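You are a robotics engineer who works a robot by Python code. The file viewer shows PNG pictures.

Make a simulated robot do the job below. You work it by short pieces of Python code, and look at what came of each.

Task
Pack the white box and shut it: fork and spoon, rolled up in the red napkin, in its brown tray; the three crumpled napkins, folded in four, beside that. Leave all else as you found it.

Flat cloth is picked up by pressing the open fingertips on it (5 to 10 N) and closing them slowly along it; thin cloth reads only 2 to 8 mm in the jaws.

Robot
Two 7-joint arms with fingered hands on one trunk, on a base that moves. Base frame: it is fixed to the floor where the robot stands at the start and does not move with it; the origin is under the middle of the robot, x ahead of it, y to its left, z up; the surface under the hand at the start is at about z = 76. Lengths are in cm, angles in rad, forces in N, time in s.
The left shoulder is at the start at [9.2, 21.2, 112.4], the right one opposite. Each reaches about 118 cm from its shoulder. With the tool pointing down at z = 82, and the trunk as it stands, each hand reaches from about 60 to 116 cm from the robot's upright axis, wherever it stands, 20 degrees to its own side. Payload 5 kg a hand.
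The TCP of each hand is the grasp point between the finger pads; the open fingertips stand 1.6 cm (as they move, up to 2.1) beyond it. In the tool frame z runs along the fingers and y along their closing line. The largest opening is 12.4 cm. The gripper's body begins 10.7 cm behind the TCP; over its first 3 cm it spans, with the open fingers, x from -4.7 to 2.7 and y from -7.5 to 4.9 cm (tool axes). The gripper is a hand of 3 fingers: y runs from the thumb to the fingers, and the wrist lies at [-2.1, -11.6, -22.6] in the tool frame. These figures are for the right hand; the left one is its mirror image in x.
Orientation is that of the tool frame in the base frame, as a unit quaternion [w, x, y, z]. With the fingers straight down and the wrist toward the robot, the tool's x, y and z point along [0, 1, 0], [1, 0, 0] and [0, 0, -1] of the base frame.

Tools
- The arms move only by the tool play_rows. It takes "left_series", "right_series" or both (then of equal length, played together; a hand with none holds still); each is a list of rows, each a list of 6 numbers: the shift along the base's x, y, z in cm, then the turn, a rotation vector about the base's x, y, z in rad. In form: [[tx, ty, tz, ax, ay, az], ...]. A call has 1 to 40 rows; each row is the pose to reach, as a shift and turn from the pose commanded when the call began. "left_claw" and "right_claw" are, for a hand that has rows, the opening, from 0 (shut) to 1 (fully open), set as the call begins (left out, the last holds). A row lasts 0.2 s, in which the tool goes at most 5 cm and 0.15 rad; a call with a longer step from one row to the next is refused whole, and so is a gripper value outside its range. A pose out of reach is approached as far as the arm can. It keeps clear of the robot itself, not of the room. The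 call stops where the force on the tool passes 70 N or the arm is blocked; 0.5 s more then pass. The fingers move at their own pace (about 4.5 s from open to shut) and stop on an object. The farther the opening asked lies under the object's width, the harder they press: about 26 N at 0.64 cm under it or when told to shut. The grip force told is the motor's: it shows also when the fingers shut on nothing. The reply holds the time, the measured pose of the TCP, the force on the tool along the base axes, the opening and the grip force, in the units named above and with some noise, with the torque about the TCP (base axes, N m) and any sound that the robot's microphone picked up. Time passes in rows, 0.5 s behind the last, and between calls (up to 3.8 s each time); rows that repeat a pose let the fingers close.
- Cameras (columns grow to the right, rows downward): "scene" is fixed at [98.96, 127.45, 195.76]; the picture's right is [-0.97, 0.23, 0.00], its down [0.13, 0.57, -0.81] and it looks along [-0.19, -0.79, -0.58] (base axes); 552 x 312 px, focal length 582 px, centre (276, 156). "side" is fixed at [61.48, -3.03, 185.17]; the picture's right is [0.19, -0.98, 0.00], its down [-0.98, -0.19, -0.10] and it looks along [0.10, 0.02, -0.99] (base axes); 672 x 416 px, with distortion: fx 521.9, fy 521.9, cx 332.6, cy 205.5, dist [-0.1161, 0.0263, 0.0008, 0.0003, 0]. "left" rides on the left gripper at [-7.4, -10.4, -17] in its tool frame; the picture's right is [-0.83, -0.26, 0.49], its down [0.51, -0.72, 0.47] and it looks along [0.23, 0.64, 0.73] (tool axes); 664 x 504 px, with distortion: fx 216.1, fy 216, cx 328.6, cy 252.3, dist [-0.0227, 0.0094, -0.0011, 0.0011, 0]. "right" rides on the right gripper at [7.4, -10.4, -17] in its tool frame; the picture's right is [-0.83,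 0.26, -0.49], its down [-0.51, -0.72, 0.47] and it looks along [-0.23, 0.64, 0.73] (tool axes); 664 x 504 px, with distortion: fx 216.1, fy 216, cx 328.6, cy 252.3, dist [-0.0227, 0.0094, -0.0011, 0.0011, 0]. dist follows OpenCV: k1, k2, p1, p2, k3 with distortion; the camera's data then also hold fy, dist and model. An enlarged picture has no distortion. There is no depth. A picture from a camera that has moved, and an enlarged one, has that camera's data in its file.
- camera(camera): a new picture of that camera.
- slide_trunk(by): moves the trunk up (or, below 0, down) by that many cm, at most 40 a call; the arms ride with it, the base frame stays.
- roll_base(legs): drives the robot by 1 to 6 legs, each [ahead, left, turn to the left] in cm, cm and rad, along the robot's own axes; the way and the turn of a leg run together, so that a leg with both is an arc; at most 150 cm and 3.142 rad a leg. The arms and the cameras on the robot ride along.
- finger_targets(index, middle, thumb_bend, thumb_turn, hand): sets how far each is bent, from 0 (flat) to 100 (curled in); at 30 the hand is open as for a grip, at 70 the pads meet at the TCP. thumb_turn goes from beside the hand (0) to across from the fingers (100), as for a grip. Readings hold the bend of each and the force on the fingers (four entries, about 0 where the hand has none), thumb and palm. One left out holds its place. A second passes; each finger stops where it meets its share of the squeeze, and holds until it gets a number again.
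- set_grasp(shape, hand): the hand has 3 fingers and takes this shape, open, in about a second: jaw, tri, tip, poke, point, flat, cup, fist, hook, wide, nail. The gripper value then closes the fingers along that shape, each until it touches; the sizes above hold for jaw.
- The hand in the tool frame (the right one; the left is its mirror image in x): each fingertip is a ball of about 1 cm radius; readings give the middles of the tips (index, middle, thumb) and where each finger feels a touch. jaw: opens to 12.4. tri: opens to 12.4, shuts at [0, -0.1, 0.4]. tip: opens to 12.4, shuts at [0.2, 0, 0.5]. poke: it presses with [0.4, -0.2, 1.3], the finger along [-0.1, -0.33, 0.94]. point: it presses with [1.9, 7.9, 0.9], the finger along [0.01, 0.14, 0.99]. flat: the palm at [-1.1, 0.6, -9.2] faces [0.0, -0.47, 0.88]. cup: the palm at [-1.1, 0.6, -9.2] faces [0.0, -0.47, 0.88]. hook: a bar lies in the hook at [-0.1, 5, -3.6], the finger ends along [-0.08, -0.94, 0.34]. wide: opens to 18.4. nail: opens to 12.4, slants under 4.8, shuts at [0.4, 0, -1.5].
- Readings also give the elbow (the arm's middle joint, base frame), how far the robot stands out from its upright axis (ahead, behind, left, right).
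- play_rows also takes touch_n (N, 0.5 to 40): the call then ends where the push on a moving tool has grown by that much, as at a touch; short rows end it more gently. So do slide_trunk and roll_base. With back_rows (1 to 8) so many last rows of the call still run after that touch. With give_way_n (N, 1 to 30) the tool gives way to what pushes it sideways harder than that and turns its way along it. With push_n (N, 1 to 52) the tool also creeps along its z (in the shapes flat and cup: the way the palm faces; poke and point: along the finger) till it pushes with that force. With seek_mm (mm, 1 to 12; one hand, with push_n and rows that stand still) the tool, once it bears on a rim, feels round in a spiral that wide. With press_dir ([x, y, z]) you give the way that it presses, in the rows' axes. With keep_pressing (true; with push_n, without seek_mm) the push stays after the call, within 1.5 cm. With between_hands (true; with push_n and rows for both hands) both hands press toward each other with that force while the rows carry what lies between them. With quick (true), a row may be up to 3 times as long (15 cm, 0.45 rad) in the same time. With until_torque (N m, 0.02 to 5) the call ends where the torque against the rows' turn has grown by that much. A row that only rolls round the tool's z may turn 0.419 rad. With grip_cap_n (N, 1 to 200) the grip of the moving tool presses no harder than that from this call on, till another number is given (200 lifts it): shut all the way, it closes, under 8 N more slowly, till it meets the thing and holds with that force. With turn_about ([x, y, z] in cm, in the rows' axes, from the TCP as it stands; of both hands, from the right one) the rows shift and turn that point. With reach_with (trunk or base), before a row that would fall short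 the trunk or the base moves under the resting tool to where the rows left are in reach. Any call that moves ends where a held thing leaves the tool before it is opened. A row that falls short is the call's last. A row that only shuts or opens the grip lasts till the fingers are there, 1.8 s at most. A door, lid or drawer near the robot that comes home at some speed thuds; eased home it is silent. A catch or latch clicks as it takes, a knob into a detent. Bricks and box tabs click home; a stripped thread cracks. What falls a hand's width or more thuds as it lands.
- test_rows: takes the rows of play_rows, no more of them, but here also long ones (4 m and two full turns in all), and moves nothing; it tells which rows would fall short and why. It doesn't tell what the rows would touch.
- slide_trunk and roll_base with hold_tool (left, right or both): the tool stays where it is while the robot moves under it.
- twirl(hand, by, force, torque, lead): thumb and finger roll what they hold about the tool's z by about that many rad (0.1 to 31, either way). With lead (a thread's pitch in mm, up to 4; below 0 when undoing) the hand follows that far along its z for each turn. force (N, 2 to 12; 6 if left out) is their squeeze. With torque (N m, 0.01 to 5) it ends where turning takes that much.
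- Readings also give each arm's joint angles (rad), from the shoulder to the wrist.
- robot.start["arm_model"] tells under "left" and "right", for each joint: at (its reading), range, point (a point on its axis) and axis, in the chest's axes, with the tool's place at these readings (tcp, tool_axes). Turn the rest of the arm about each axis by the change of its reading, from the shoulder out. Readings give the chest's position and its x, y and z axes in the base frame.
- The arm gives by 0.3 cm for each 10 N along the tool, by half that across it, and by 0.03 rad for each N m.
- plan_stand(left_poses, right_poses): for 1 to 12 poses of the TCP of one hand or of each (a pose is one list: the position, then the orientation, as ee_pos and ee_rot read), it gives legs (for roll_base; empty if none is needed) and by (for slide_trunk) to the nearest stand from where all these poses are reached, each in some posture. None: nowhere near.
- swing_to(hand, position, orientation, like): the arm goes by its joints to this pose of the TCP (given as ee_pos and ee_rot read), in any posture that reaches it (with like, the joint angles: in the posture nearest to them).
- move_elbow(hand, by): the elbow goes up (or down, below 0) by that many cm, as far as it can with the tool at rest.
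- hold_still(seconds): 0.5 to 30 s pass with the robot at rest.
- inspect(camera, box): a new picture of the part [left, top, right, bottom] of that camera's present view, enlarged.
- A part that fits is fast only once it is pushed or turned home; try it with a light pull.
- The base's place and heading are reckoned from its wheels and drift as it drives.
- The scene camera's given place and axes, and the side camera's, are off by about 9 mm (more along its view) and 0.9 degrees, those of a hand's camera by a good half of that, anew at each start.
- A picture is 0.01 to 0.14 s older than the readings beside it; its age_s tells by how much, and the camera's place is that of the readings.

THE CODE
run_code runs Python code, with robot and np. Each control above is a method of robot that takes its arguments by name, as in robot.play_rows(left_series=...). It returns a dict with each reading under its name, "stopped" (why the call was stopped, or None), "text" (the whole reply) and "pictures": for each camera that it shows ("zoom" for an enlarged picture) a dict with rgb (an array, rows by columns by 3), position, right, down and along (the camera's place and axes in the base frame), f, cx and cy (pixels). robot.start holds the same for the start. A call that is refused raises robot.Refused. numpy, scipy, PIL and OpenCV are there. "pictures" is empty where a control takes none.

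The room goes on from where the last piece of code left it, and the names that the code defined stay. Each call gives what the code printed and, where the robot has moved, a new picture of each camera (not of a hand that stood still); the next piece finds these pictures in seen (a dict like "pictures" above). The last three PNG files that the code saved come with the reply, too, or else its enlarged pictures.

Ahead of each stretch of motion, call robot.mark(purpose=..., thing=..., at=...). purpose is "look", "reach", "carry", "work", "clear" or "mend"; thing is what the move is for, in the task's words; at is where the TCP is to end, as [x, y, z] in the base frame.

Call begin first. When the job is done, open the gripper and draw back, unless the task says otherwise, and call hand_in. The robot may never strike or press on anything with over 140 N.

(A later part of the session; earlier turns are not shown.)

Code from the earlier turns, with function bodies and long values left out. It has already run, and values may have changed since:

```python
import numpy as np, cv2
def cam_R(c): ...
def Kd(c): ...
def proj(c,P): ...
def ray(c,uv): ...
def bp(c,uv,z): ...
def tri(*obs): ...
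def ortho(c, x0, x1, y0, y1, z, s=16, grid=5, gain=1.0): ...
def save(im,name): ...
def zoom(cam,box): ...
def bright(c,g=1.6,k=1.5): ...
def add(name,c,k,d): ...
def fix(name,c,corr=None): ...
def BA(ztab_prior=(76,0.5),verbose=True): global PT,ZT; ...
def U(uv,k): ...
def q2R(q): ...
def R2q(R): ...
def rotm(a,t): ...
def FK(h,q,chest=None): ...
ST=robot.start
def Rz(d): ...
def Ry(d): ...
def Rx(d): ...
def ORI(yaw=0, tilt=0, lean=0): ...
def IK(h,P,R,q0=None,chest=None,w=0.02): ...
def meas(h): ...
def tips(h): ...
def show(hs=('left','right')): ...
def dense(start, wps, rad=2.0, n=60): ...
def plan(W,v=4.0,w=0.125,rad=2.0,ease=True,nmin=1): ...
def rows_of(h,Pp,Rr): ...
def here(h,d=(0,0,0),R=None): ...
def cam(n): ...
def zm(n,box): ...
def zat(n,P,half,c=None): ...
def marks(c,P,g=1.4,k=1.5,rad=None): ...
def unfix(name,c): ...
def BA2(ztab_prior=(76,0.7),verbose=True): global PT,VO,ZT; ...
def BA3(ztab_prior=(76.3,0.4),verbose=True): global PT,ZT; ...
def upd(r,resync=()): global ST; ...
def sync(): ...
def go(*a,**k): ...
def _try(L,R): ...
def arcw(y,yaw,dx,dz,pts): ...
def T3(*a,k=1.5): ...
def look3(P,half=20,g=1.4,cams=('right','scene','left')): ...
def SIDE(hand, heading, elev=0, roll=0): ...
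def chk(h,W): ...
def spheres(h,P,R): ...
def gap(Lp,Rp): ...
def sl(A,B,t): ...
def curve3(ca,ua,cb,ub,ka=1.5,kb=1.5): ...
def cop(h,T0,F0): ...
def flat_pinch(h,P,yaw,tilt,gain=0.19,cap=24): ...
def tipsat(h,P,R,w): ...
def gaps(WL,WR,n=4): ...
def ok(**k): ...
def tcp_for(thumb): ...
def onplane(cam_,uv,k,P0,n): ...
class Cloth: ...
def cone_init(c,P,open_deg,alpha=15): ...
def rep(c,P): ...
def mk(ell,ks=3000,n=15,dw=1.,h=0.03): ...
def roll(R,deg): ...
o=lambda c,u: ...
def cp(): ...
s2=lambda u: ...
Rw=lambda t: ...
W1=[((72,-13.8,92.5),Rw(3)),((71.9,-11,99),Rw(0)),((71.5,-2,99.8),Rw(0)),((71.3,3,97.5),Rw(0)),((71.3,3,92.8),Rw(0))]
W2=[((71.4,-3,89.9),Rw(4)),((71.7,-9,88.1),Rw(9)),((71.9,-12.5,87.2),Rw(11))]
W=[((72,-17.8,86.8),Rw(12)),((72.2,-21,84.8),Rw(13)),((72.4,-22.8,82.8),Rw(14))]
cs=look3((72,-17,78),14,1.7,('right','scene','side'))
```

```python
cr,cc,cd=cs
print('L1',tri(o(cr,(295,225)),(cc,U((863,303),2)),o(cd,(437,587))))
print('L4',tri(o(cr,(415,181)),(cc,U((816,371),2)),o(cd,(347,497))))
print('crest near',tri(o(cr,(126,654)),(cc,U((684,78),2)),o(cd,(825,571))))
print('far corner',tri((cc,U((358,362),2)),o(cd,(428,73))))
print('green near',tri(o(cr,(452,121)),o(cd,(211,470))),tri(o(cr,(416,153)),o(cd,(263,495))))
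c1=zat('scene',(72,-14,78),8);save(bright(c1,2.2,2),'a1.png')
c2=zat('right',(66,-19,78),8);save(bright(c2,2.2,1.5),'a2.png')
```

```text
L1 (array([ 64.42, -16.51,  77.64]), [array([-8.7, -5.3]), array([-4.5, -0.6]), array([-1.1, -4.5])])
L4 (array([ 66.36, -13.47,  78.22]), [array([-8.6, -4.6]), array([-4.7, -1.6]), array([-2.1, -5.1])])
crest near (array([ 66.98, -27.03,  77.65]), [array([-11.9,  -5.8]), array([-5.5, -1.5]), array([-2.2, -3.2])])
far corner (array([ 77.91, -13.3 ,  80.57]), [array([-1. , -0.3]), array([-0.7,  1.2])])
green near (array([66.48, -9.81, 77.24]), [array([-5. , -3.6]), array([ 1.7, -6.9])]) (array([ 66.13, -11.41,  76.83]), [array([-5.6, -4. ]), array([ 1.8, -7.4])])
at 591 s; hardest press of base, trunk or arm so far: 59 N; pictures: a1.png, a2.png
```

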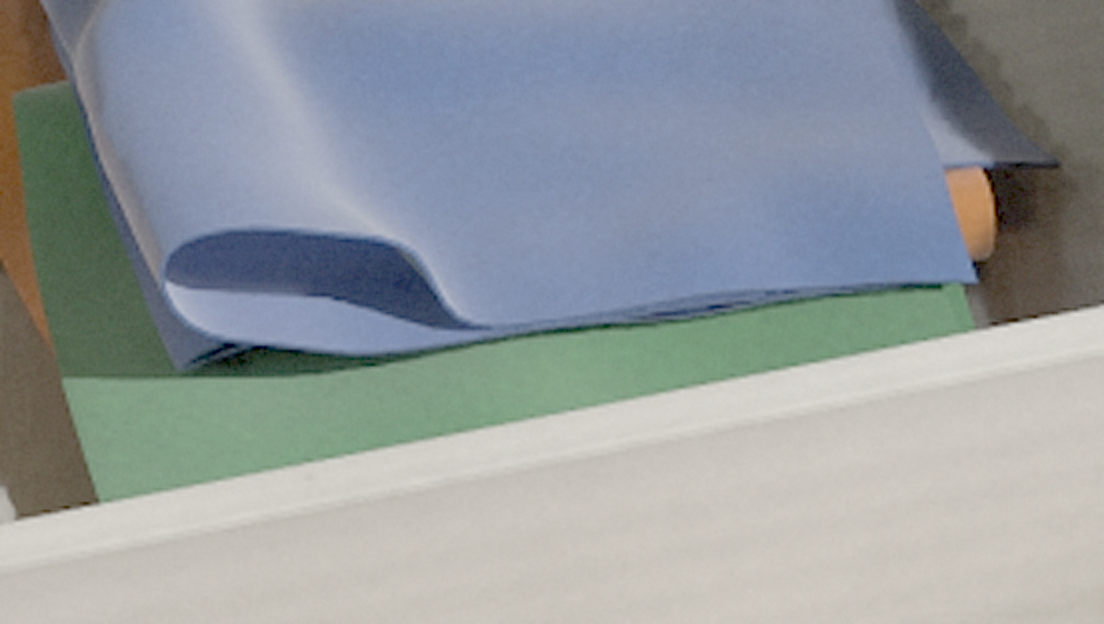

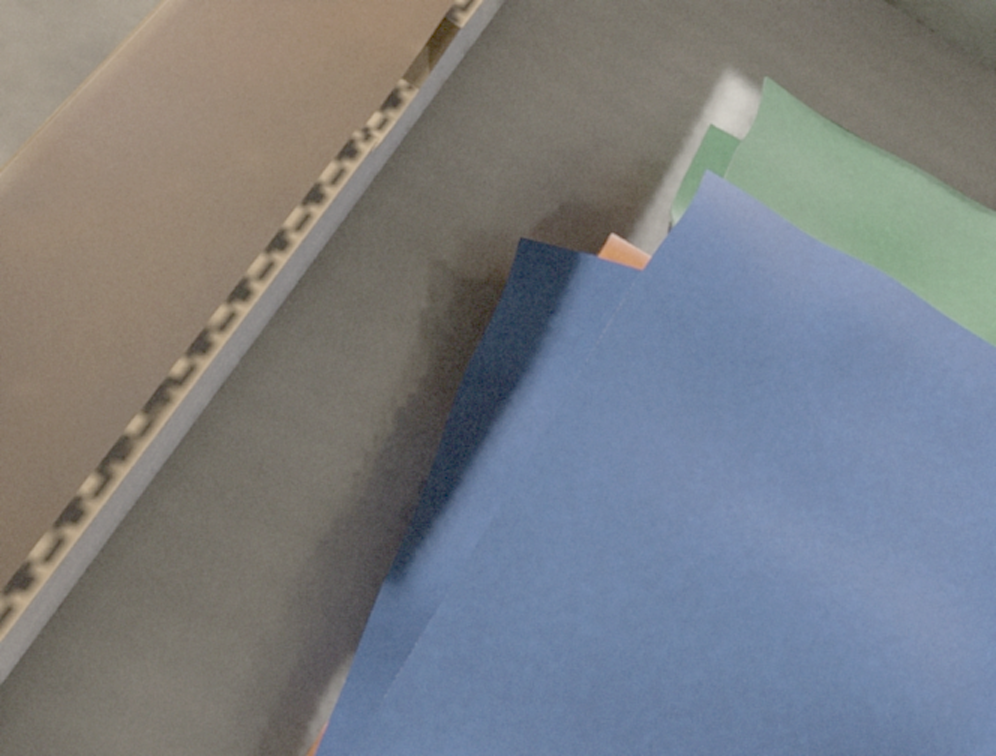

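```python
c1=zat('side',(90,-17,100),30);save(bright(c1,1.6,1.5),'a1.png')
c2=zat('scene',(88,-15,98),32);save(bright(c2,1.6,2),'a2.png')
c3=zat('left',(88,-17,100),38);save(bright(c3,1.6,1.5),'a3.png')
```

```text
at 591 s; hardest press of base, trunk or arm so far: 59 N; pictures: a1.png, a2.png, a3.png
```

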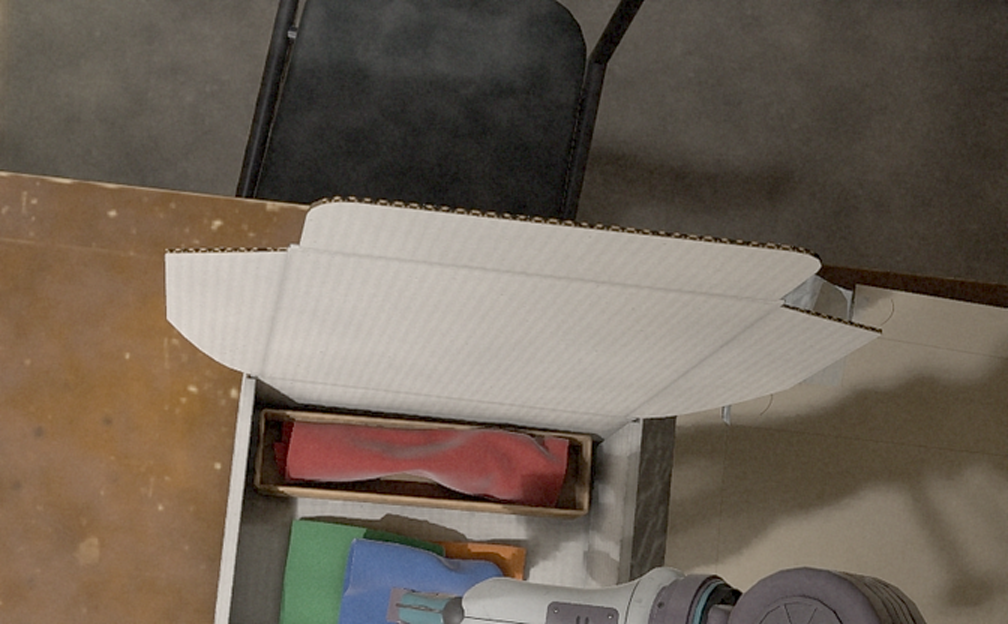

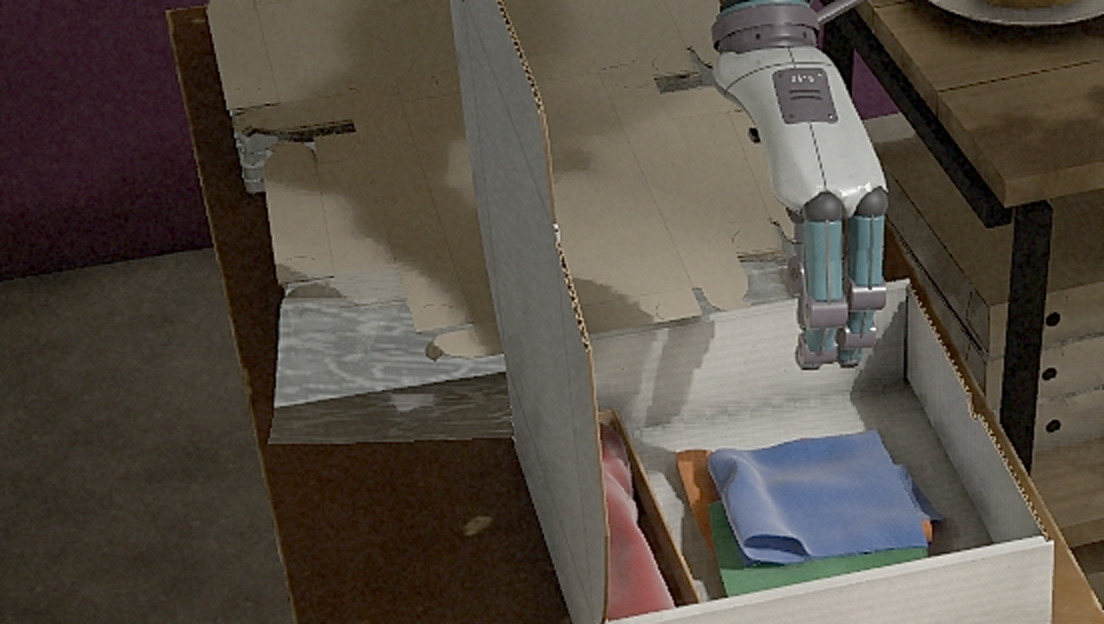

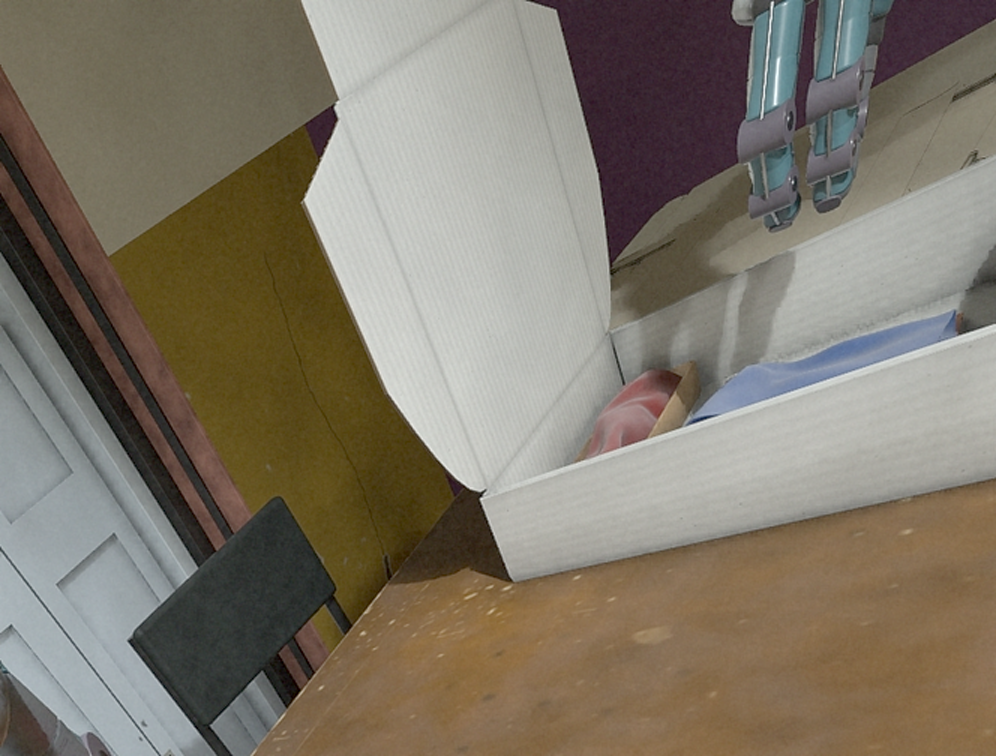

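```python
S=lambda u:(c1,U(u,1.5));Lc=lambda u:(c3,U(u,1.5));Sc=lambda u:(c2,U(u,2))
pts={}
for k,obs in {
 'hingeL':(S((249,376)),Lc((483,497))),
 'hingeR':(S((640,419)),Lc((611,333))),
 'flapL top outer':(S((166,252)),Lc((303,203)),Sc((587,345))),
 'flapL low outer':(S((168,320)),Lc((385,390))),
 'flapL root top':(S((290,249)),Lc((337,120))),
 'lid topL':(S((299,246)),Lc((336,102)),Sc((556,228))),
 'flapR top outer':(S((881,332)),Lc((557,11))),
 'flapR low outer':(S((790,387)),Lc((600,185))),
 }.items():
    pts[k]=tri(*obs);print(k,pts[k])
c4=zat('left',(90,-17,112),34);save(bright(c4,1.5,1.5),'a1.png')
c5=zat('scene',(90,-15,112),22);save(bright(c5,1.8,2),'a2.png')
c6=zat('side',(62,-20,84),20);save(bright(c6,1.6,1.5),'a3.png')
```

```text
hingeL (array([87.68, -3.01, 84.27]), [array([0.1, 0.2]), array([-0.2,  0.1])])
hingeR (array([ 90.17, -31.8 ,  84.5 ]), [array([0.2, 1.1]), array([-1. ,  0.4])])
flapL top outer (array([ 87.78,   2.95, 108.16]), [array([ 1.3, -1.6]), array([-0.3, -0.9]), array([1.5, 1.2])])
flapL low outer (array([87.32,  2.98, 96.1 ]), [array([-0.4, -0.9]), array([ 1. , -0.3])])
flapL root top (array([ 88.41,  -3.75, 110.66]), [array([-0.5, -1.1]), array([ 1.1, -0.5])])
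lid topL (array([ 88.42,  -4.13, 111.3 ]), [array([-1.4, -1. ]), array([1. , 2.3]), array([ 0.3, -2. ])])
flapR top outer (array([ 91.02, -37.41, 108.46]), [array([0.2, 1.1]), array([-0.9,  0.6])])
flapR low outer (array([ 91.16, -37.99,  95.36]), [array([0.2, 1.3]), array([-1.1,  0.6])])
at 591 s; hardest press of base, trunk or arm so far: 59 N; pictures: a1.png, a2.png, a3.png
```

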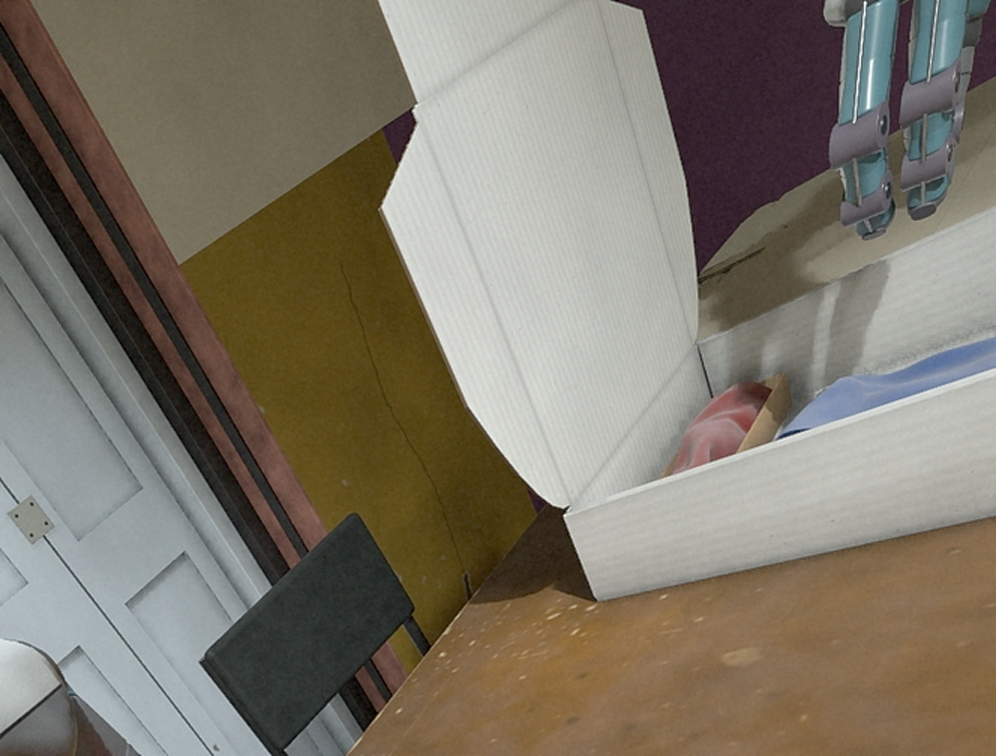

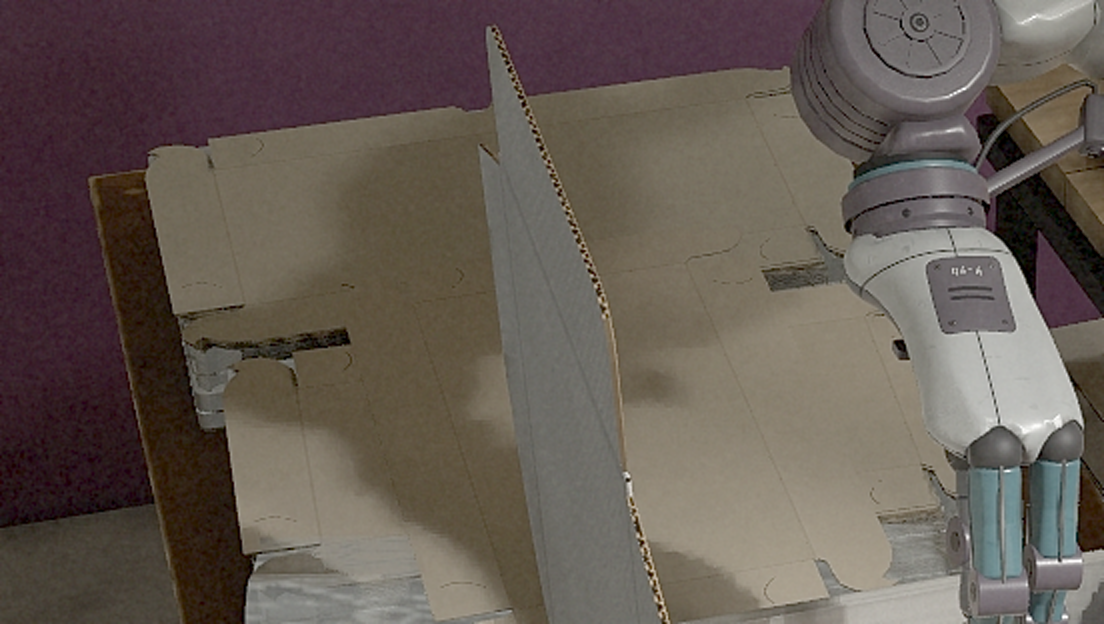

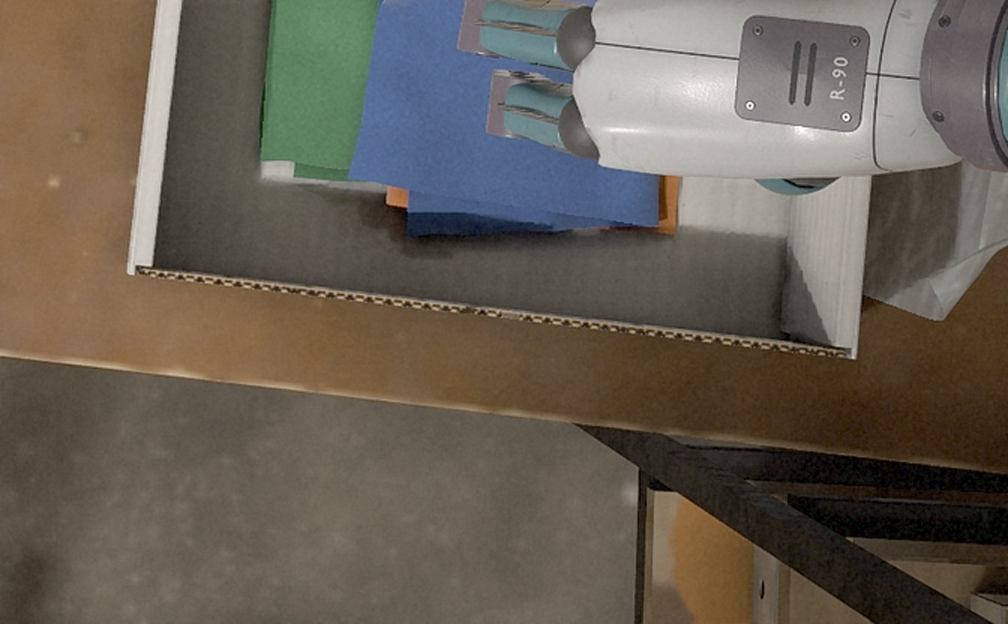

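```python
BO=np.array([89.05,-17.2,0]);BY=4.9
def B2W(p): return BO+np.array(p,float)@Rz(BY).T
def W2B(p): return (np.array(p,float)-BO)@Rz(BY)
def handpts(h,w):
    s=1 if h=='right' else -1;a=w/2+1
    k=1-w/16
    P={'T':((0,-a,.45),1.0),'Tip':((0,-a-1.75*k/0.8,-1.75),1.35),'Tm':((0,-a*0.6-3.2,-5.5),1.6),'Tb':((0,-6,-9.5),2.4),
       'I':((.85,a,.5),1.0),'Id':((.85,a+.7,-.9),1.15),'Ip':((.85,a+1.6*k,-3.4),1.3),'Im':((.85,4.2,-8),1.4),
       'M':((-1.6,a,.5),1.0),'Md':((-1.6,a+1.5,-.8),1.15),'Mp':((-1.6,a+3.4*k,-3.1),1.3),'Mm':((-1.8,4.5,-8),1.4),
       'P1':((-1.5,2.5,-10.5),2.5),'P2':((-1.8,-1,-12),2.8),'P3':((-1.8,-4.5,-14.5),3.2),'W':((-2.1,-11.6,-22.6),5.5),'C':((7.4,-10.4,-17),2.6)}
    return {k_:(np.array(p,float)*[s,1,1],r) for k_,(p,r) in P.items()}
def hand_in_box(h,P,R,w): return {k:(W2B(P+R@p),r) for k,(p,r) in handpts(h,w).items()}
def Rfork(h,yaw,lean=25,tilt=12):
    s=1 if h=='left' else -1
    return Rz(BY)@Ry(-lean)@ORI(s*yaw,tilt)
def fork(h,T,w,uM,lean=25,tilt=12,yaw=None):
    s=1 if h=='left' else -1
    Tw=B2W((T[0],s*T[1],T[2]));hp=handpts(h,w)
    def pose(y):
        R=Rfork(h,y,lean,tilt);return Tw-R@hp['T'][0],R
    def f(y):
        H=hand_in_box(h,*pose(y),w);return max(H[k][0][0]+H[k][1] for k in ('M','Md','Mp','Mm','I','Id','Ip'))-uM
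    if yaw is None:
        from scipy.optimize import brentq
        yaw=brentq(f,-160,-40)
    return pose(yaw),yaw
def Tpsi(psi,d=4.8,z=106.2,cl=0):
    p=np.radians(psi);q=np.array([0.6,13.45])+d*np.array([-np.sin(p),np.cos(p)])+(1.2+cl)*np.array([np.cos(p),np.sin(p)]);return (q[0],q[1],z)
w=4.8
for psi,cl,uM in ((0,.6,-.1),(0,0,.45),(20,0,.45),(45,0,.45),(70,0,.45),(90,0,.3),(120,0,-.3)):
    (P,R),y=fork('left',Tpsi(psi,cl=cl),w,uM)
    H=hand_in_box('left',P,R,w)
    print(psi,round(y,1),P.round(1),{k:H[k][0].round(1).tolist() for k in ('T','Tip','M','Mp','I','P1','P2','W')})
```

```text
0 -131.6 [ 87.7  -1.4 106.3] {'T': [2.4, 18.2, 106.2], 'Tip': [2.8, 19.7, 108.4], 'M': [-1.1, 12.2, 106.1], 'Mp': [-3.7, 11.0, 109.3], 'I': [-2.8, 13.8, 105.3], 'P1': [-3.7, 14.6, 116.5], 'P2': [-1.6, 17.2, 118.3], 'W': [2.7, 26.4, 129.3]}
0 -120.1 [ 87.6  -1.8 106.6] {'T': [1.8, 18.2, 106.2], 'Tip': [1.9, 19.9, 108.3], 'M': [-0.6, 11.7, 106.6], 'Mp': [-3.0, 10.3, 109.9], 'I': [-2.5, 12.9, 105.7], 'P1': [-3.7, 14.5, 116.8], 'P2': [-2.0, 17.6, 118.4], 'W': [0.5, 28.3, 128.6]}
20 -104.1 [ 86.6  -2.1 106.9] {'T': [0.1, 18.4, 106.2], 'Tip': [-0.3, 20.3, 108.1], 'M': [-0.5, 11.5, 107.4], 'Mp': [-2.6, 10.0, 110.9], 'I': [-2.7, 12.1, 106.4], 'P1': [-4.4, 14.6, 117.3], 'P2': [-3.6, 18.2, 118.5], 'W': [-4.1, 30.3, 127.3]}
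45 -85.0 [ 85.6  -3.  107.4] {'T': [-1.9, 17.7, 106.2], 'Tip': [-2.9, 19.6, 107.8], 'M': [-0.6, 11.2, 108.4], 'Mp': [-2.1, 9.6, 112.1], 'I': [-2.8, 11.0, 107.3], 'P1': [-5.4, 14.3, 117.8], 'P2': [-5.7, 18.1, 118.4], 'W': [-9.9, 30.6, 125.5]}
70 -68.9 [ 85.   -4.3 107.7] {'T': [-3.5, 16.2, 106.2], 'Tip': [-4.9, 18.0, 107.6], 'M': [-0.6, 10.6, 109.1], 'Mp': [-1.7, 9.1, 113.0], 'I': [-2.6, 9.7, 108.1], 'P1': [-6.1, 13.5, 118.1], 'P2': [-7.4, 17.1, 118.4], 'W': [-14.7, 28.9, 124.0]}
90 -62.5 [ 84.7  -5.7 107.9] {'T': [-4.2, 14.6, 106.2], 'Tip': [-5.8, 16.4, 107.5], 'M': [-0.7, 9.5, 109.3], 'Mp': [-1.7, 8.1, 113.3], 'I': [-2.7, 8.3, 108.4], 'P1': [-6.6, 12.2, 118.3], 'P2': [-8.2, 15.7, 118.3], 'W': [-16.7, 27.0, 123.4]}
120 -69.9 [ 84.7  -8.5 107.7] {'T': [-4.2, 12.1, 106.2], 'Tip': [-5.5, 13.9, 107.6], 'M': [-1.3, 6.4, 109.0], 'Mp': [-2.5, 4.9, 112.9], 'I': [-3.4, 5.5, 108.1], 'P1': [-6.8, 9.3, 118.1], 'P2': [-8.1, 12.9, 118.4], 'W': [-15.2, 24.8, 124.1]}
at 591 s; hardest press of base, trunk or arm so far: 59 N; pictures: none, as the robot has not moved
```

```python
w=4.8
def both(T,w,uM,**k): return fork('left',T,w,uM,**k)[0],fork('right',T,w,uM,**k)[0]
seq=[both(Tpsi(psi,z=105.6,cl=cl),w,uM) for psi,cl,uM in ((0,.6,-.2),(20,0,.45),(45,0,.45),(70,0,.45),(90,0,.3),(120,0,-.3))]
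L0,R0_=seq[0]
up=lambda p,d:(p[0]+np.array(d,float),p[1])
sync()
AL=[((72,32,104),ORI(-60,15,0)),((80,12,114),sl(ORI(-60,15),L0[1],0.6)),up(L0,(-.3,.5,6.5)),up(L0,(0,0,4.5))]
AR=[((72.5,-22,99),ORI(98,9,-8)),((81,-29,112),sl(ORI(98,9,-8),R0_[1],0.6)),up(R0_,(-.3,-.5,6.5)),up(R0_,(0,0,4.5))]
FL=[s[0] for s in seq];FR=[s[1] for s in seq]
print(gaps(AL+FL,AR+FR,1))
chk('left',AL+FL);chk('right',AR+FR)
go(L=AL+FL,R=AR+FR,test=True)
print(ST['stands out'],ST['chest position'],ST['trunk travel left (down, up)'])
```

```text
[(43.1, 54.2), (28.8, 41.1), (21.8, 32.7), (20.8, 31.7), (20.8, 31.7), (18.5, 30.5), (17.1, 28.9), (15.3, 26.4), (12.8, 23.6), (6.9, 18.1)]
left [ 72  32 104] [ 2.26  1.11 -1.95  1.87  2.11 -0.56 -0.61] 0.0 [[31.0, 74.0, 131.0], [65.0, 48.0, 123.0]]
left [ 80  12 114] [ 2.14  0.6  -1.58  1.45  2.18 -1.05 -1.12] 0.0 [[48.0, 57.0, 131.0], [80.0, 26.0, 135.0]]
left [ 87.3  -0.9 112.2] [ 2.12  0.15 -1.55  0.87  2.19 -1.37 -1.67] 0.0 [[54.0, 36.0, 131.0], [89.0, 10.0, 135.0]]
left [ 87.6  -1.4 110.2] [ 2.1   0.13 -1.56  0.86  2.18 -1.35 -1.68] 0.0 [[54.0, 36.0, 130.0], [90.0, 9.0, 133.0]]
left [ 87.6  -1.4 105.7] [ 2.05  0.14 -1.58  0.88  2.16 -1.31 -1.7 ] 0.0 [[55.0, 36.0, 128.0], [90.0, 9.0, 129.0]]
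left [ 86.6  -2.1 106.3] [ 2.05  0.34 -1.61  1.27  2.03 -0.81 -1.17] 0.0 [[53.0, 46.0, 127.0], [82.0, 13.0, 127.0]]
left [ 85.6  -3.  106.8] [ 2.12  0.41 -1.75  1.48  1.7  -0.47 -0.56] 0.0 [[52.0, 49.0, 130.0], [77.0, 12.0, 125.0]]
left [ 85.   -4.3 107.1] [ 2.08  0.42 -1.71  1.61  0.99 -0.5   0.27] 0.0 [[52.0, 49.0, 128.0], [72.0, 10.0, 123.0]]
left [ 84.7  -5.7 107.3] [ 2.    0.41 -1.61  1.64  0.77 -0.61  0.47] 0.0 [[52.0, 49.0, 125.0], [70.0, 8.0, 123.0]]
left [ 84.7  -8.5 107.1] [ 2.06  0.35 -1.68  1.56  0.98 -0.52  0.27] 0.0 [[53.0, 46.0, 128.0], [72.0, 6.0, 123.0]]
right [ 72.5 -22.   99. ] [ 1.84  1.1  -1.46  1.49  2.28 -1.25 -1.51] 0.0 [[31.0, -50.0, 122.0], [74.0, -37.0, 120.0]]
right [ 81 -29 112] [ 2.    0.86 -1.32  1.    2.16 -1.79 -1.95] 0.0 [[41.0, -43.0, 126.0], [84.0, -41.0, 134.0]]
right [ 90.  -33.5 112.2] [ 2.14  0.45 -1.8   0.16  2.28 -2.01 -2.69] 1.38 [[51.0, -27.0, 131.0], [92.0, -43.0, 135.0]]
right [ 90.3 -33.  110.2] [ 2.12  0.44 -1.81  0.16  2.29 -1.99 -2.7 ] 1.31 [[51.0, -27.0, 130.0], [93.0, -43.0, 133.0]]
right [ 90.3 -33.  105.7] [ 2.07  0.44 -1.81  0.16  2.3  -1.95 -2.72] 1.11 [[51.0, -27.0, 127.0], [93.0, -43.0, 129.0]]
right [ 89.2 -32.5 106.3] [ 2.02  0.46 -1.63  0.03  2.43 -1.88 -2.39] 2.02 [[51.0, -27.0, 126.0], [90.0, -49.0, 126.0]]
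right [ 88.1 -31.8 106.8] [ 2.    0.49 -1.51  0.03  2.49 -1.78 -2.17] 5.66 [[51.0, -29.0, 125.0], [89.0, -52.0, 124.0]]
right [ 87.3 -30.6 107.1] [ 1.97  0.51 -1.46  0.03  2.55 -1.68 -1.99] 9.42 [[50.0, -30.0, 125.0], [88.0, -53.0, 123.0]]
right [ 86.7 -29.2 107.3] [ 1.97  0.51 -1.45  0.03  2.58 -1.64 -1.92] 11.48 [[50.0, -29.0, 124.0], [88.0, -53.0, 122.0]]
right [ 86.2 -26.5 107.1] [ 1.98  0.47 -1.47  0.03  2.56 -1.7  -1.97] 11.37 [[51.0, -28.0, 125.0], [90.0, -50.0, 123.0]]
28 rows: right hand would fall short: row 15, 16, 17, 18 (row 15: joint 6 at its end (1 is at the shoulder); short by 1.3 cm and 0.035 rad; another posture of the arm reaches the last pose; with reach_with the robot looks for a place from which the rows are in reach)
left fingertips at the last pose, as now bent (base frame): [[85.0, -11.2, 107.2], [86.9, -10.2, 108.2], [84.1, -6.2, 105.9]]
right fingertips at the last pose, as now bent (base frame): [[86.1, -23.8, 107.2], [88.2, -24.5, 108.1], [86.1, -28.8, 105.9]]
[78.0, 26.0, 76.0, 70.0] [4.92, 11.77, 126.8] [-45.2, 11.1]
at 591 s; hardest press of base, trunk or arm so far: 59 N; pictures: scene, side
```

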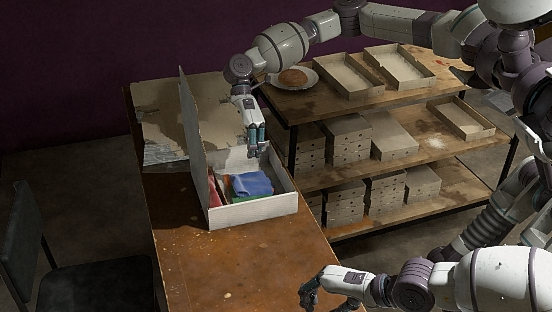

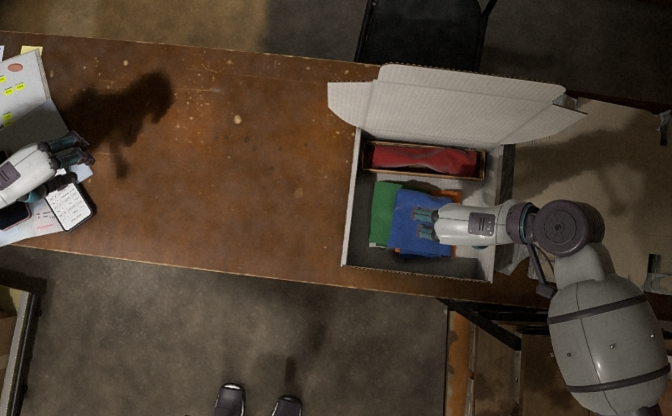

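```python
def mkseq(lean,tilt,z=105.6,w=4.8):
    out=[]
    for psi,cl,uM in ((0,.6,-.2),(20,0,.45),(45,0,.45),(70,0,.45),(90,0,.3),(120,0,-.3)):
        out.append(both(Tpsi(psi,z=z,cl=cl),w,uM,lean=lean,tilt=tilt))
    return out
for lean,tilt in ((36,12),(40,8)):
    seq=mkseq(lean,tilt)
    L0,R0_=seq[0]
    for s in seq:
        H=hand_in_box('left',*s[0],w);print({k:H[k][0].round(1).tolist() for k in ('T','Tip','Tm','M','Mp','I','P1','P2','W')})
    AL=[((72,32,104),ORI(-60,15,0)),((80,12,114),sl(ORI(-60,15),L0[1],0.6)),up(L0,(-.3,.5,6.5)),up(L0,(0,0,4.5))]
    AR=[((72.5,-22,99),ORI(98,9,-8)),((81,-29,112),sl(ORI(98,9,-8),R0_[1],0.6)),up(R0_,(-.3,-.5,6.5)),up(R0_,(0,0,4.5))]
    FL=[s[0] for s in seq];FR=[s[1] for s in seq]
    print(gaps(AL+FL,AR+FR,1))
    chk('right',AR+FR)
    ok(L=AL+FL,R=AR+FR)
```

```text
{'T': [2.4, 18.2, 105.6], 'Tip': [2.4, 19.7, 107.9], 'Tm': [0.9, 20.4, 111.2], 'M': [-1.2, 12.3, 104.7], 'Mp': [-4.4, 11.2, 107.3], 'I': [-2.6, 14.0, 103.6], 'P1': [-5.7, 14.7, 114.5], 'P2': [-3.9, 17.2, 116.7], 'W': [-1.4, 26.0, 128.6]}
{'T': [0.1, 18.4, 105.6], 'Tip': [-0.7, 20.3, 107.3], 'Tm': [-2.6, 21.3, 110.4], 'M': [-0.5, 11.5, 106.8], 'Mp': [-3.2, 10.0, 109.9], 'I': [-2.5, 12.0, 105.4], 'P1': [-6.3, 14.6, 115.7], 'P2': [-5.9, 18.2, 116.9], 'W': [-8.4, 30.5, 125.2]}
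{'T': [-1.9, 17.7, 105.6], 'Tip': [-3.3, 19.6, 106.9], 'Tm': [-5.6, 20.7, 109.7], 'M': [-0.6, 11.4, 108.3], 'Mp': [-2.7, 9.8, 111.7], 'I': [-2.5, 11.0, 106.9], 'P1': [-7.3, 14.5, 116.5], 'P2': [-8.0, 18.2, 116.9], 'W': [-14.3, 30.7, 122.4]}
{'T': [-3.5, 16.2, 105.6], 'Tip': [-5.3, 17.9, 106.5], 'Tm': [-7.9, 18.9, 109.1], 'M': [-0.5, 11.2, 109.4], 'Mp': [-2.3, 9.8, 113.1], 'I': [-2.3, 10.0, 108.2], 'P1': [-8.1, 13.9, 117.0], 'P2': [-9.8, 17.3, 116.7], 'W': [-19.3, 28.4, 119.9]}
{'T': [-4.2, 14.6, 105.6], 'Tip': [-6.2, 16.2, 106.4], 'Tm': [-8.9, 17.1, 108.9], 'M': [-0.7, 10.3, 109.8], 'Mp': [-2.3, 9.1, 113.6], 'I': [-2.3, 8.8, 108.7], 'P1': [-8.5, 12.8, 117.2], 'P2': [-10.6, 15.9, 116.6], 'W': [-21.4, 26.1, 118.9]}
{'T': [-4.2, 12.1, 105.6], 'Tip': [-6.0, 13.8, 106.5], 'Tm': [-8.5, 14.8, 109.2], 'M': [-1.3, 6.9, 109.4], 'Mp': [-3.1, 5.5, 113.0], 'I': [-3.1, 5.8, 108.1], 'P1': [-8.8, 9.7, 117.0], 'P2': [-10.4, 13.1, 116.7], 'W': [-19.7, 24.4, 120.0]}
[(43.1, 54.2), (28.6, 41.1), (22.0, 32.8), (21.0, 31.8), (21.0, 31.8), (18.4, 30.4), (17.3, 29.0), (16.1, 26.8), (14.1, 24.2), (7.7, 18.5)]
right [ 72.5 -22.   99. ] [ 1.84  1.1  -1.46  1.49  2.28 -1.25 -1.51] 0.0 [[31.0, -50.0, 122.0], [74.0, -37.0, 120.0]]
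right [ 81 -29 112] [ 1.99  0.92 -1.32  1.12  2.14 -1.68 -1.98] 0.0 [[38.0, -45.0, 126.0], [82.0, -41.0, 134.0]]
right [ 90.  -33.6 111.7] [ 2.05  0.67 -1.34  0.59  1.96 -1.84 -2.57] 0.0 [[46.0, -36.0, 128.0], [90.0, -44.0, 135.0]]
right [ 90.3 -33.1 109.7] [ 2.03  0.67 -1.34  0.6   1.96 -1.82 -2.58] 0.0 [[46.0, -36.0, 127.0], [90.0, -43.0, 133.0]]
right [ 90.3 -33.1 105.2] [ 1.97  0.68 -1.34  0.62  1.96 -1.77 -2.6 ] 0.0 [[46.0, -37.0, 125.0], [90.0, -43.0, 129.0]]
right [ 89.2 -32.4 106.1] [ 1.79  0.87 -1.09  0.91  2.14 -1.48 -2.14] 0.0 [[40.0, -44.0, 120.0], [83.0, -48.0, 125.0]]
right [ 88.1 -31.8 106.9] [ 1.62  1.01 -0.98  1.15  2.24 -1.16 -1.87] 0.0 [[34.0, -48.0, 117.0], [77.0, -49.0, 122.0]]
right [ 87.3 -30.8 107.5] [ 1.48  1.11 -0.92  1.37  2.3  -0.8  -1.64] 0.0 [[28.0, -51.0, 116.0], [72.0, -47.0, 120.0]]
right [ 86.8 -29.5 107.7] [ 1.45  1.16 -0.93  1.48  2.31 -0.62 -1.52] 0.0 [[26.0, -52.0, 116.0], [70.0, -45.0, 119.0]]
right [ 86.2 -26.7 107.4] [ 1.49  1.12 -0.95  1.46  2.26 -0.74 -1.58] 0.0 [[28.0, -51.0, 116.0], [72.0, -43.0, 120.0]]
31 rows: every row is in reach
{'T': [2.4, 18.2, 105.6], 'Tip': [2.2, 19.5, 108.0], 'Tm': [0.3, 20.0, 111.2], 'M': [-1.2, 12.6, 103.8], 'Mp': [-4.8, 11.3, 105.8], 'I': [-2.5, 14.4, 102.7], 'P1': [-6.8, 14.2, 113.1], 'P2': [-5.2, 16.5, 115.8], 'W': [-4.0, 24.3, 128.5]}
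{'T': [0.1, 18.4, 105.6], 'Tip': [-0.8, 20.1, 107.4], 'Tm': [-3.0, 20.9, 110.3], 'M': [-0.6, 11.4, 106.2], 'Mp': [-3.4, 9.6, 108.9], 'I': [-2.4, 12.0, 104.7], 'P1': [-7.1, 13.8, 114.8], 'P2': [-6.8, 17.3, 116.3], 'W': [-10.2, 28.9, 125.3]}
{'T': [-1.9, 17.7, 105.6], 'Tip': [-3.4, 19.5, 106.9], 'Tm': [-5.9, 20.3, 109.7], 'M': [-0.6, 11.3, 107.9], 'Mp': [-2.8, 9.4, 111.1], 'I': [-2.4, 10.9, 106.4], 'P1': [-7.8, 13.6, 115.9], 'P2': [-8.6, 17.3, 116.5], 'W': [-15.6, 29.2, 122.5]}
{'T': [-3.5, 16.2, 105.6], 'Tip': [-5.4, 17.8, 106.6], 'Tm': [-8.1, 18.6, 109.1], 'M': [-0.6, 11.0, 109.2], 'Mp': [-2.4, 9.4, 112.8], 'I': [-2.2, 9.9, 107.9], 'P1': [-8.4, 13.1, 116.7], 'P2': [-10.2, 16.5, 116.5], 'W': [-20.1, 27.2, 119.9]}
{'T': [-4.2, 14.6, 105.6], 'Tip': [-6.3, 16.1, 106.4], 'Tm': [-9.0, 16.8, 108.9], 'M': [-0.7, 10.2, 109.7], 'Mp': [-2.4, 8.7, 113.4], 'I': [-2.2, 8.7, 108.4], 'P1': [-8.8, 12.1, 117.0], 'P2': [-10.9, 15.2, 116.5], 'W': [-22.1, 25.0, 118.9]}
{'T': [-4.2, 12.1, 105.6], 'Tip': [-6.1, 13.7, 106.6], 'Tm': [-8.7, 14.5, 109.1], 'M': [-1.3, 6.8, 109.2], 'Mp': [-3.2, 5.2, 112.7], 'I': [-3.0, 5.7, 107.8], 'P1': [-9.1, 8.9, 116.7], 'P2': [-10.8, 12.3, 116.5], 'W': [-20.6, 23.1, 120.1]}
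[(43.1, 54.2), (28.1, 41.1), (22.0, 33.1), (21.0, 32.1), (21.0, 32.1), (17.6, 30.3), (16.3, 28.8), (15.2, 26.6), (13.3, 24.0), (6.8, 18.3)]
right [ 72.5 -22.   99. ] [ 1.84  1.1  -1.46  1.49  2.28 -1.25 -1.51] 0.0 [[31.0, -50.0, 122.0], [74.0, -37.0, 120.0]]
right [ 81 -29 112] [ 1.99  0.95 -1.32  1.2   2.08 -1.63 -2.  ] 0.0 [[37.0, -46.0, 126.0], [80.0, -40.0, 135.0]]
right [ 90.  -33.7 111.2] [ 1.99  0.77 -1.23  0.84  1.84 -1.74 -2.54] 0.0 [[44.0, -40.0, 126.0], [87.0, -42.0, 135.0]]
right [ 90.3 -33.2 109.2] [ 1.96  0.77 -1.23  0.84  1.84 -1.71 -2.55] 0.0 [[44.0, -40.0, 125.0], [87.0, -42.0, 133.0]]
right [ 90.3 -33.2 104.7] [ 1.9   0.78 -1.24  0.86  1.84 -1.66 -2.57] 0.0 [[43.0, -40.0, 123.0], [87.0, -42.0, 128.0]]
right [ 89.2 -32.4 105.8] [ 1.71  0.91 -1.    1.04  2.03 -1.4  -2.13] 0.0 [[38.0, -45.0, 118.0], [81.0, -47.0, 125.0]]
right [ 88.1 -31.8 106.6] [ 1.56  1.02 -0.91  1.23  2.15 -1.09 -1.86] 0.0 [[32.0, -49.0, 116.0], [76.0, -48.0, 122.0]]
right [ 87.3 -30.7 107.3] [ 1.43  1.12 -0.86  1.42  2.2  -0.76 -1.61] 0.0 [[28.0, -51.0, 115.0], [71.0, -46.0, 120.0]]
right [ 86.8 -29.4 107.6] [ 1.4   1.16 -0.88  1.52  2.2  -0.58 -1.47] 0.0 [[26.0, -52.0, 115.0], [69.0, -44.0, 119.0]]
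right [ 86.2 -26.6 107.3] [ 1.45  1.12 -0.9   1.51  2.15 -0.7  -1.54] 0.0 [[28.0, -51.0, 115.0], [71.0, -42.0, 120.0]]
32 rows: every row is in reach
at 591 s; hardest press of base, trunk or arm so far: 59 N; pictures: scene, side
```

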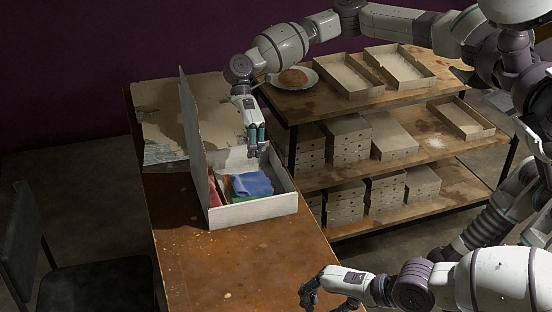

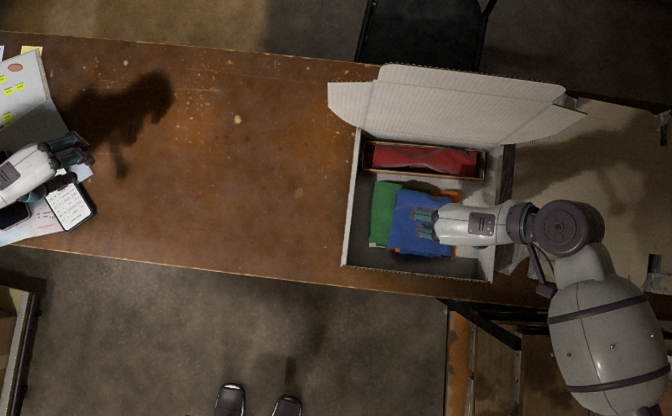

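```python
seq=mkseq(36,12);L0,R0_=seq[0]
AL=[((72,32,104),ORI(-60,15,0)),((80,12,114),sl(ORI(-60,15),L0[1],0.6)),up(L0,(-.3,.5,6.5)),up(L0,(0,0,4.8))]
AR=[((72.5,-22,99),ORI(98,9,-8)),((81,-29,112),sl(ORI(98,9,-8),R0_[1],0.6)),up(R0_,(-.3,-.5,6.5)),up(R0_,(0,0,4.8))]
robot.mark(purpose='reach',thing="white box, the lid's side flaps",at=R0_[0].round(1).tolist())
go(L=AL,R=AR,lc=4.8,rc=4.8,v=3.5,rad=3)
cA=zat('left',B2W((0,16,108)),9);cB=zat('right',B2W((0,-16,108)),9)
save(np.hstack([bright(cA,1.4,1),bright(cB,1.4,1)]),'a1.png')
cS=zat('side',B2W((0,0,108)),28);save(bright(cS,1.5,2),'a2.png')
cC=zat('scene',B2W((0,5,108)),16);save(bright(cC,1.7,2),'a3.png')
```

```text
t 595.9 stopped None
left P [87.6, -1.39, 110.06] cmd [ 87.61  -1.35 110.01] rerr [-0.003  0.003 -0.002] F [-0.3, 0.0, 0.2] w 4.67 g 0.1 ff [0.0, 0.0, 0.1, 0.0, 0.0, 0.0] el [53.7, 39.5, 132.8]
right P [90.37, -33.07, 109.95] cmd [ 90.33 -33.07 110.01] rerr [-0.005  0.002 -0.003] F [0.1, 0.0, 0.1] w 4.61 g 0.1 ff [0.0, 0.0, 0.1, 0.0, 0.0, 0.1] el [46.52, -36.17, 128.3]
  > left joints allow a turn about the tool's z of: [1.571, -0.873]
  > right joints allow a turn about the tool's z of: [1.92, -0.524]
  > hardest press of base, trunk or arm so far: 59 N
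  > stops so far: 1
at 596 s; hardest press of base, trunk or arm so far: 59 N; pictures: scene, right, left, side, a1.png, a2.png, a3.png
```

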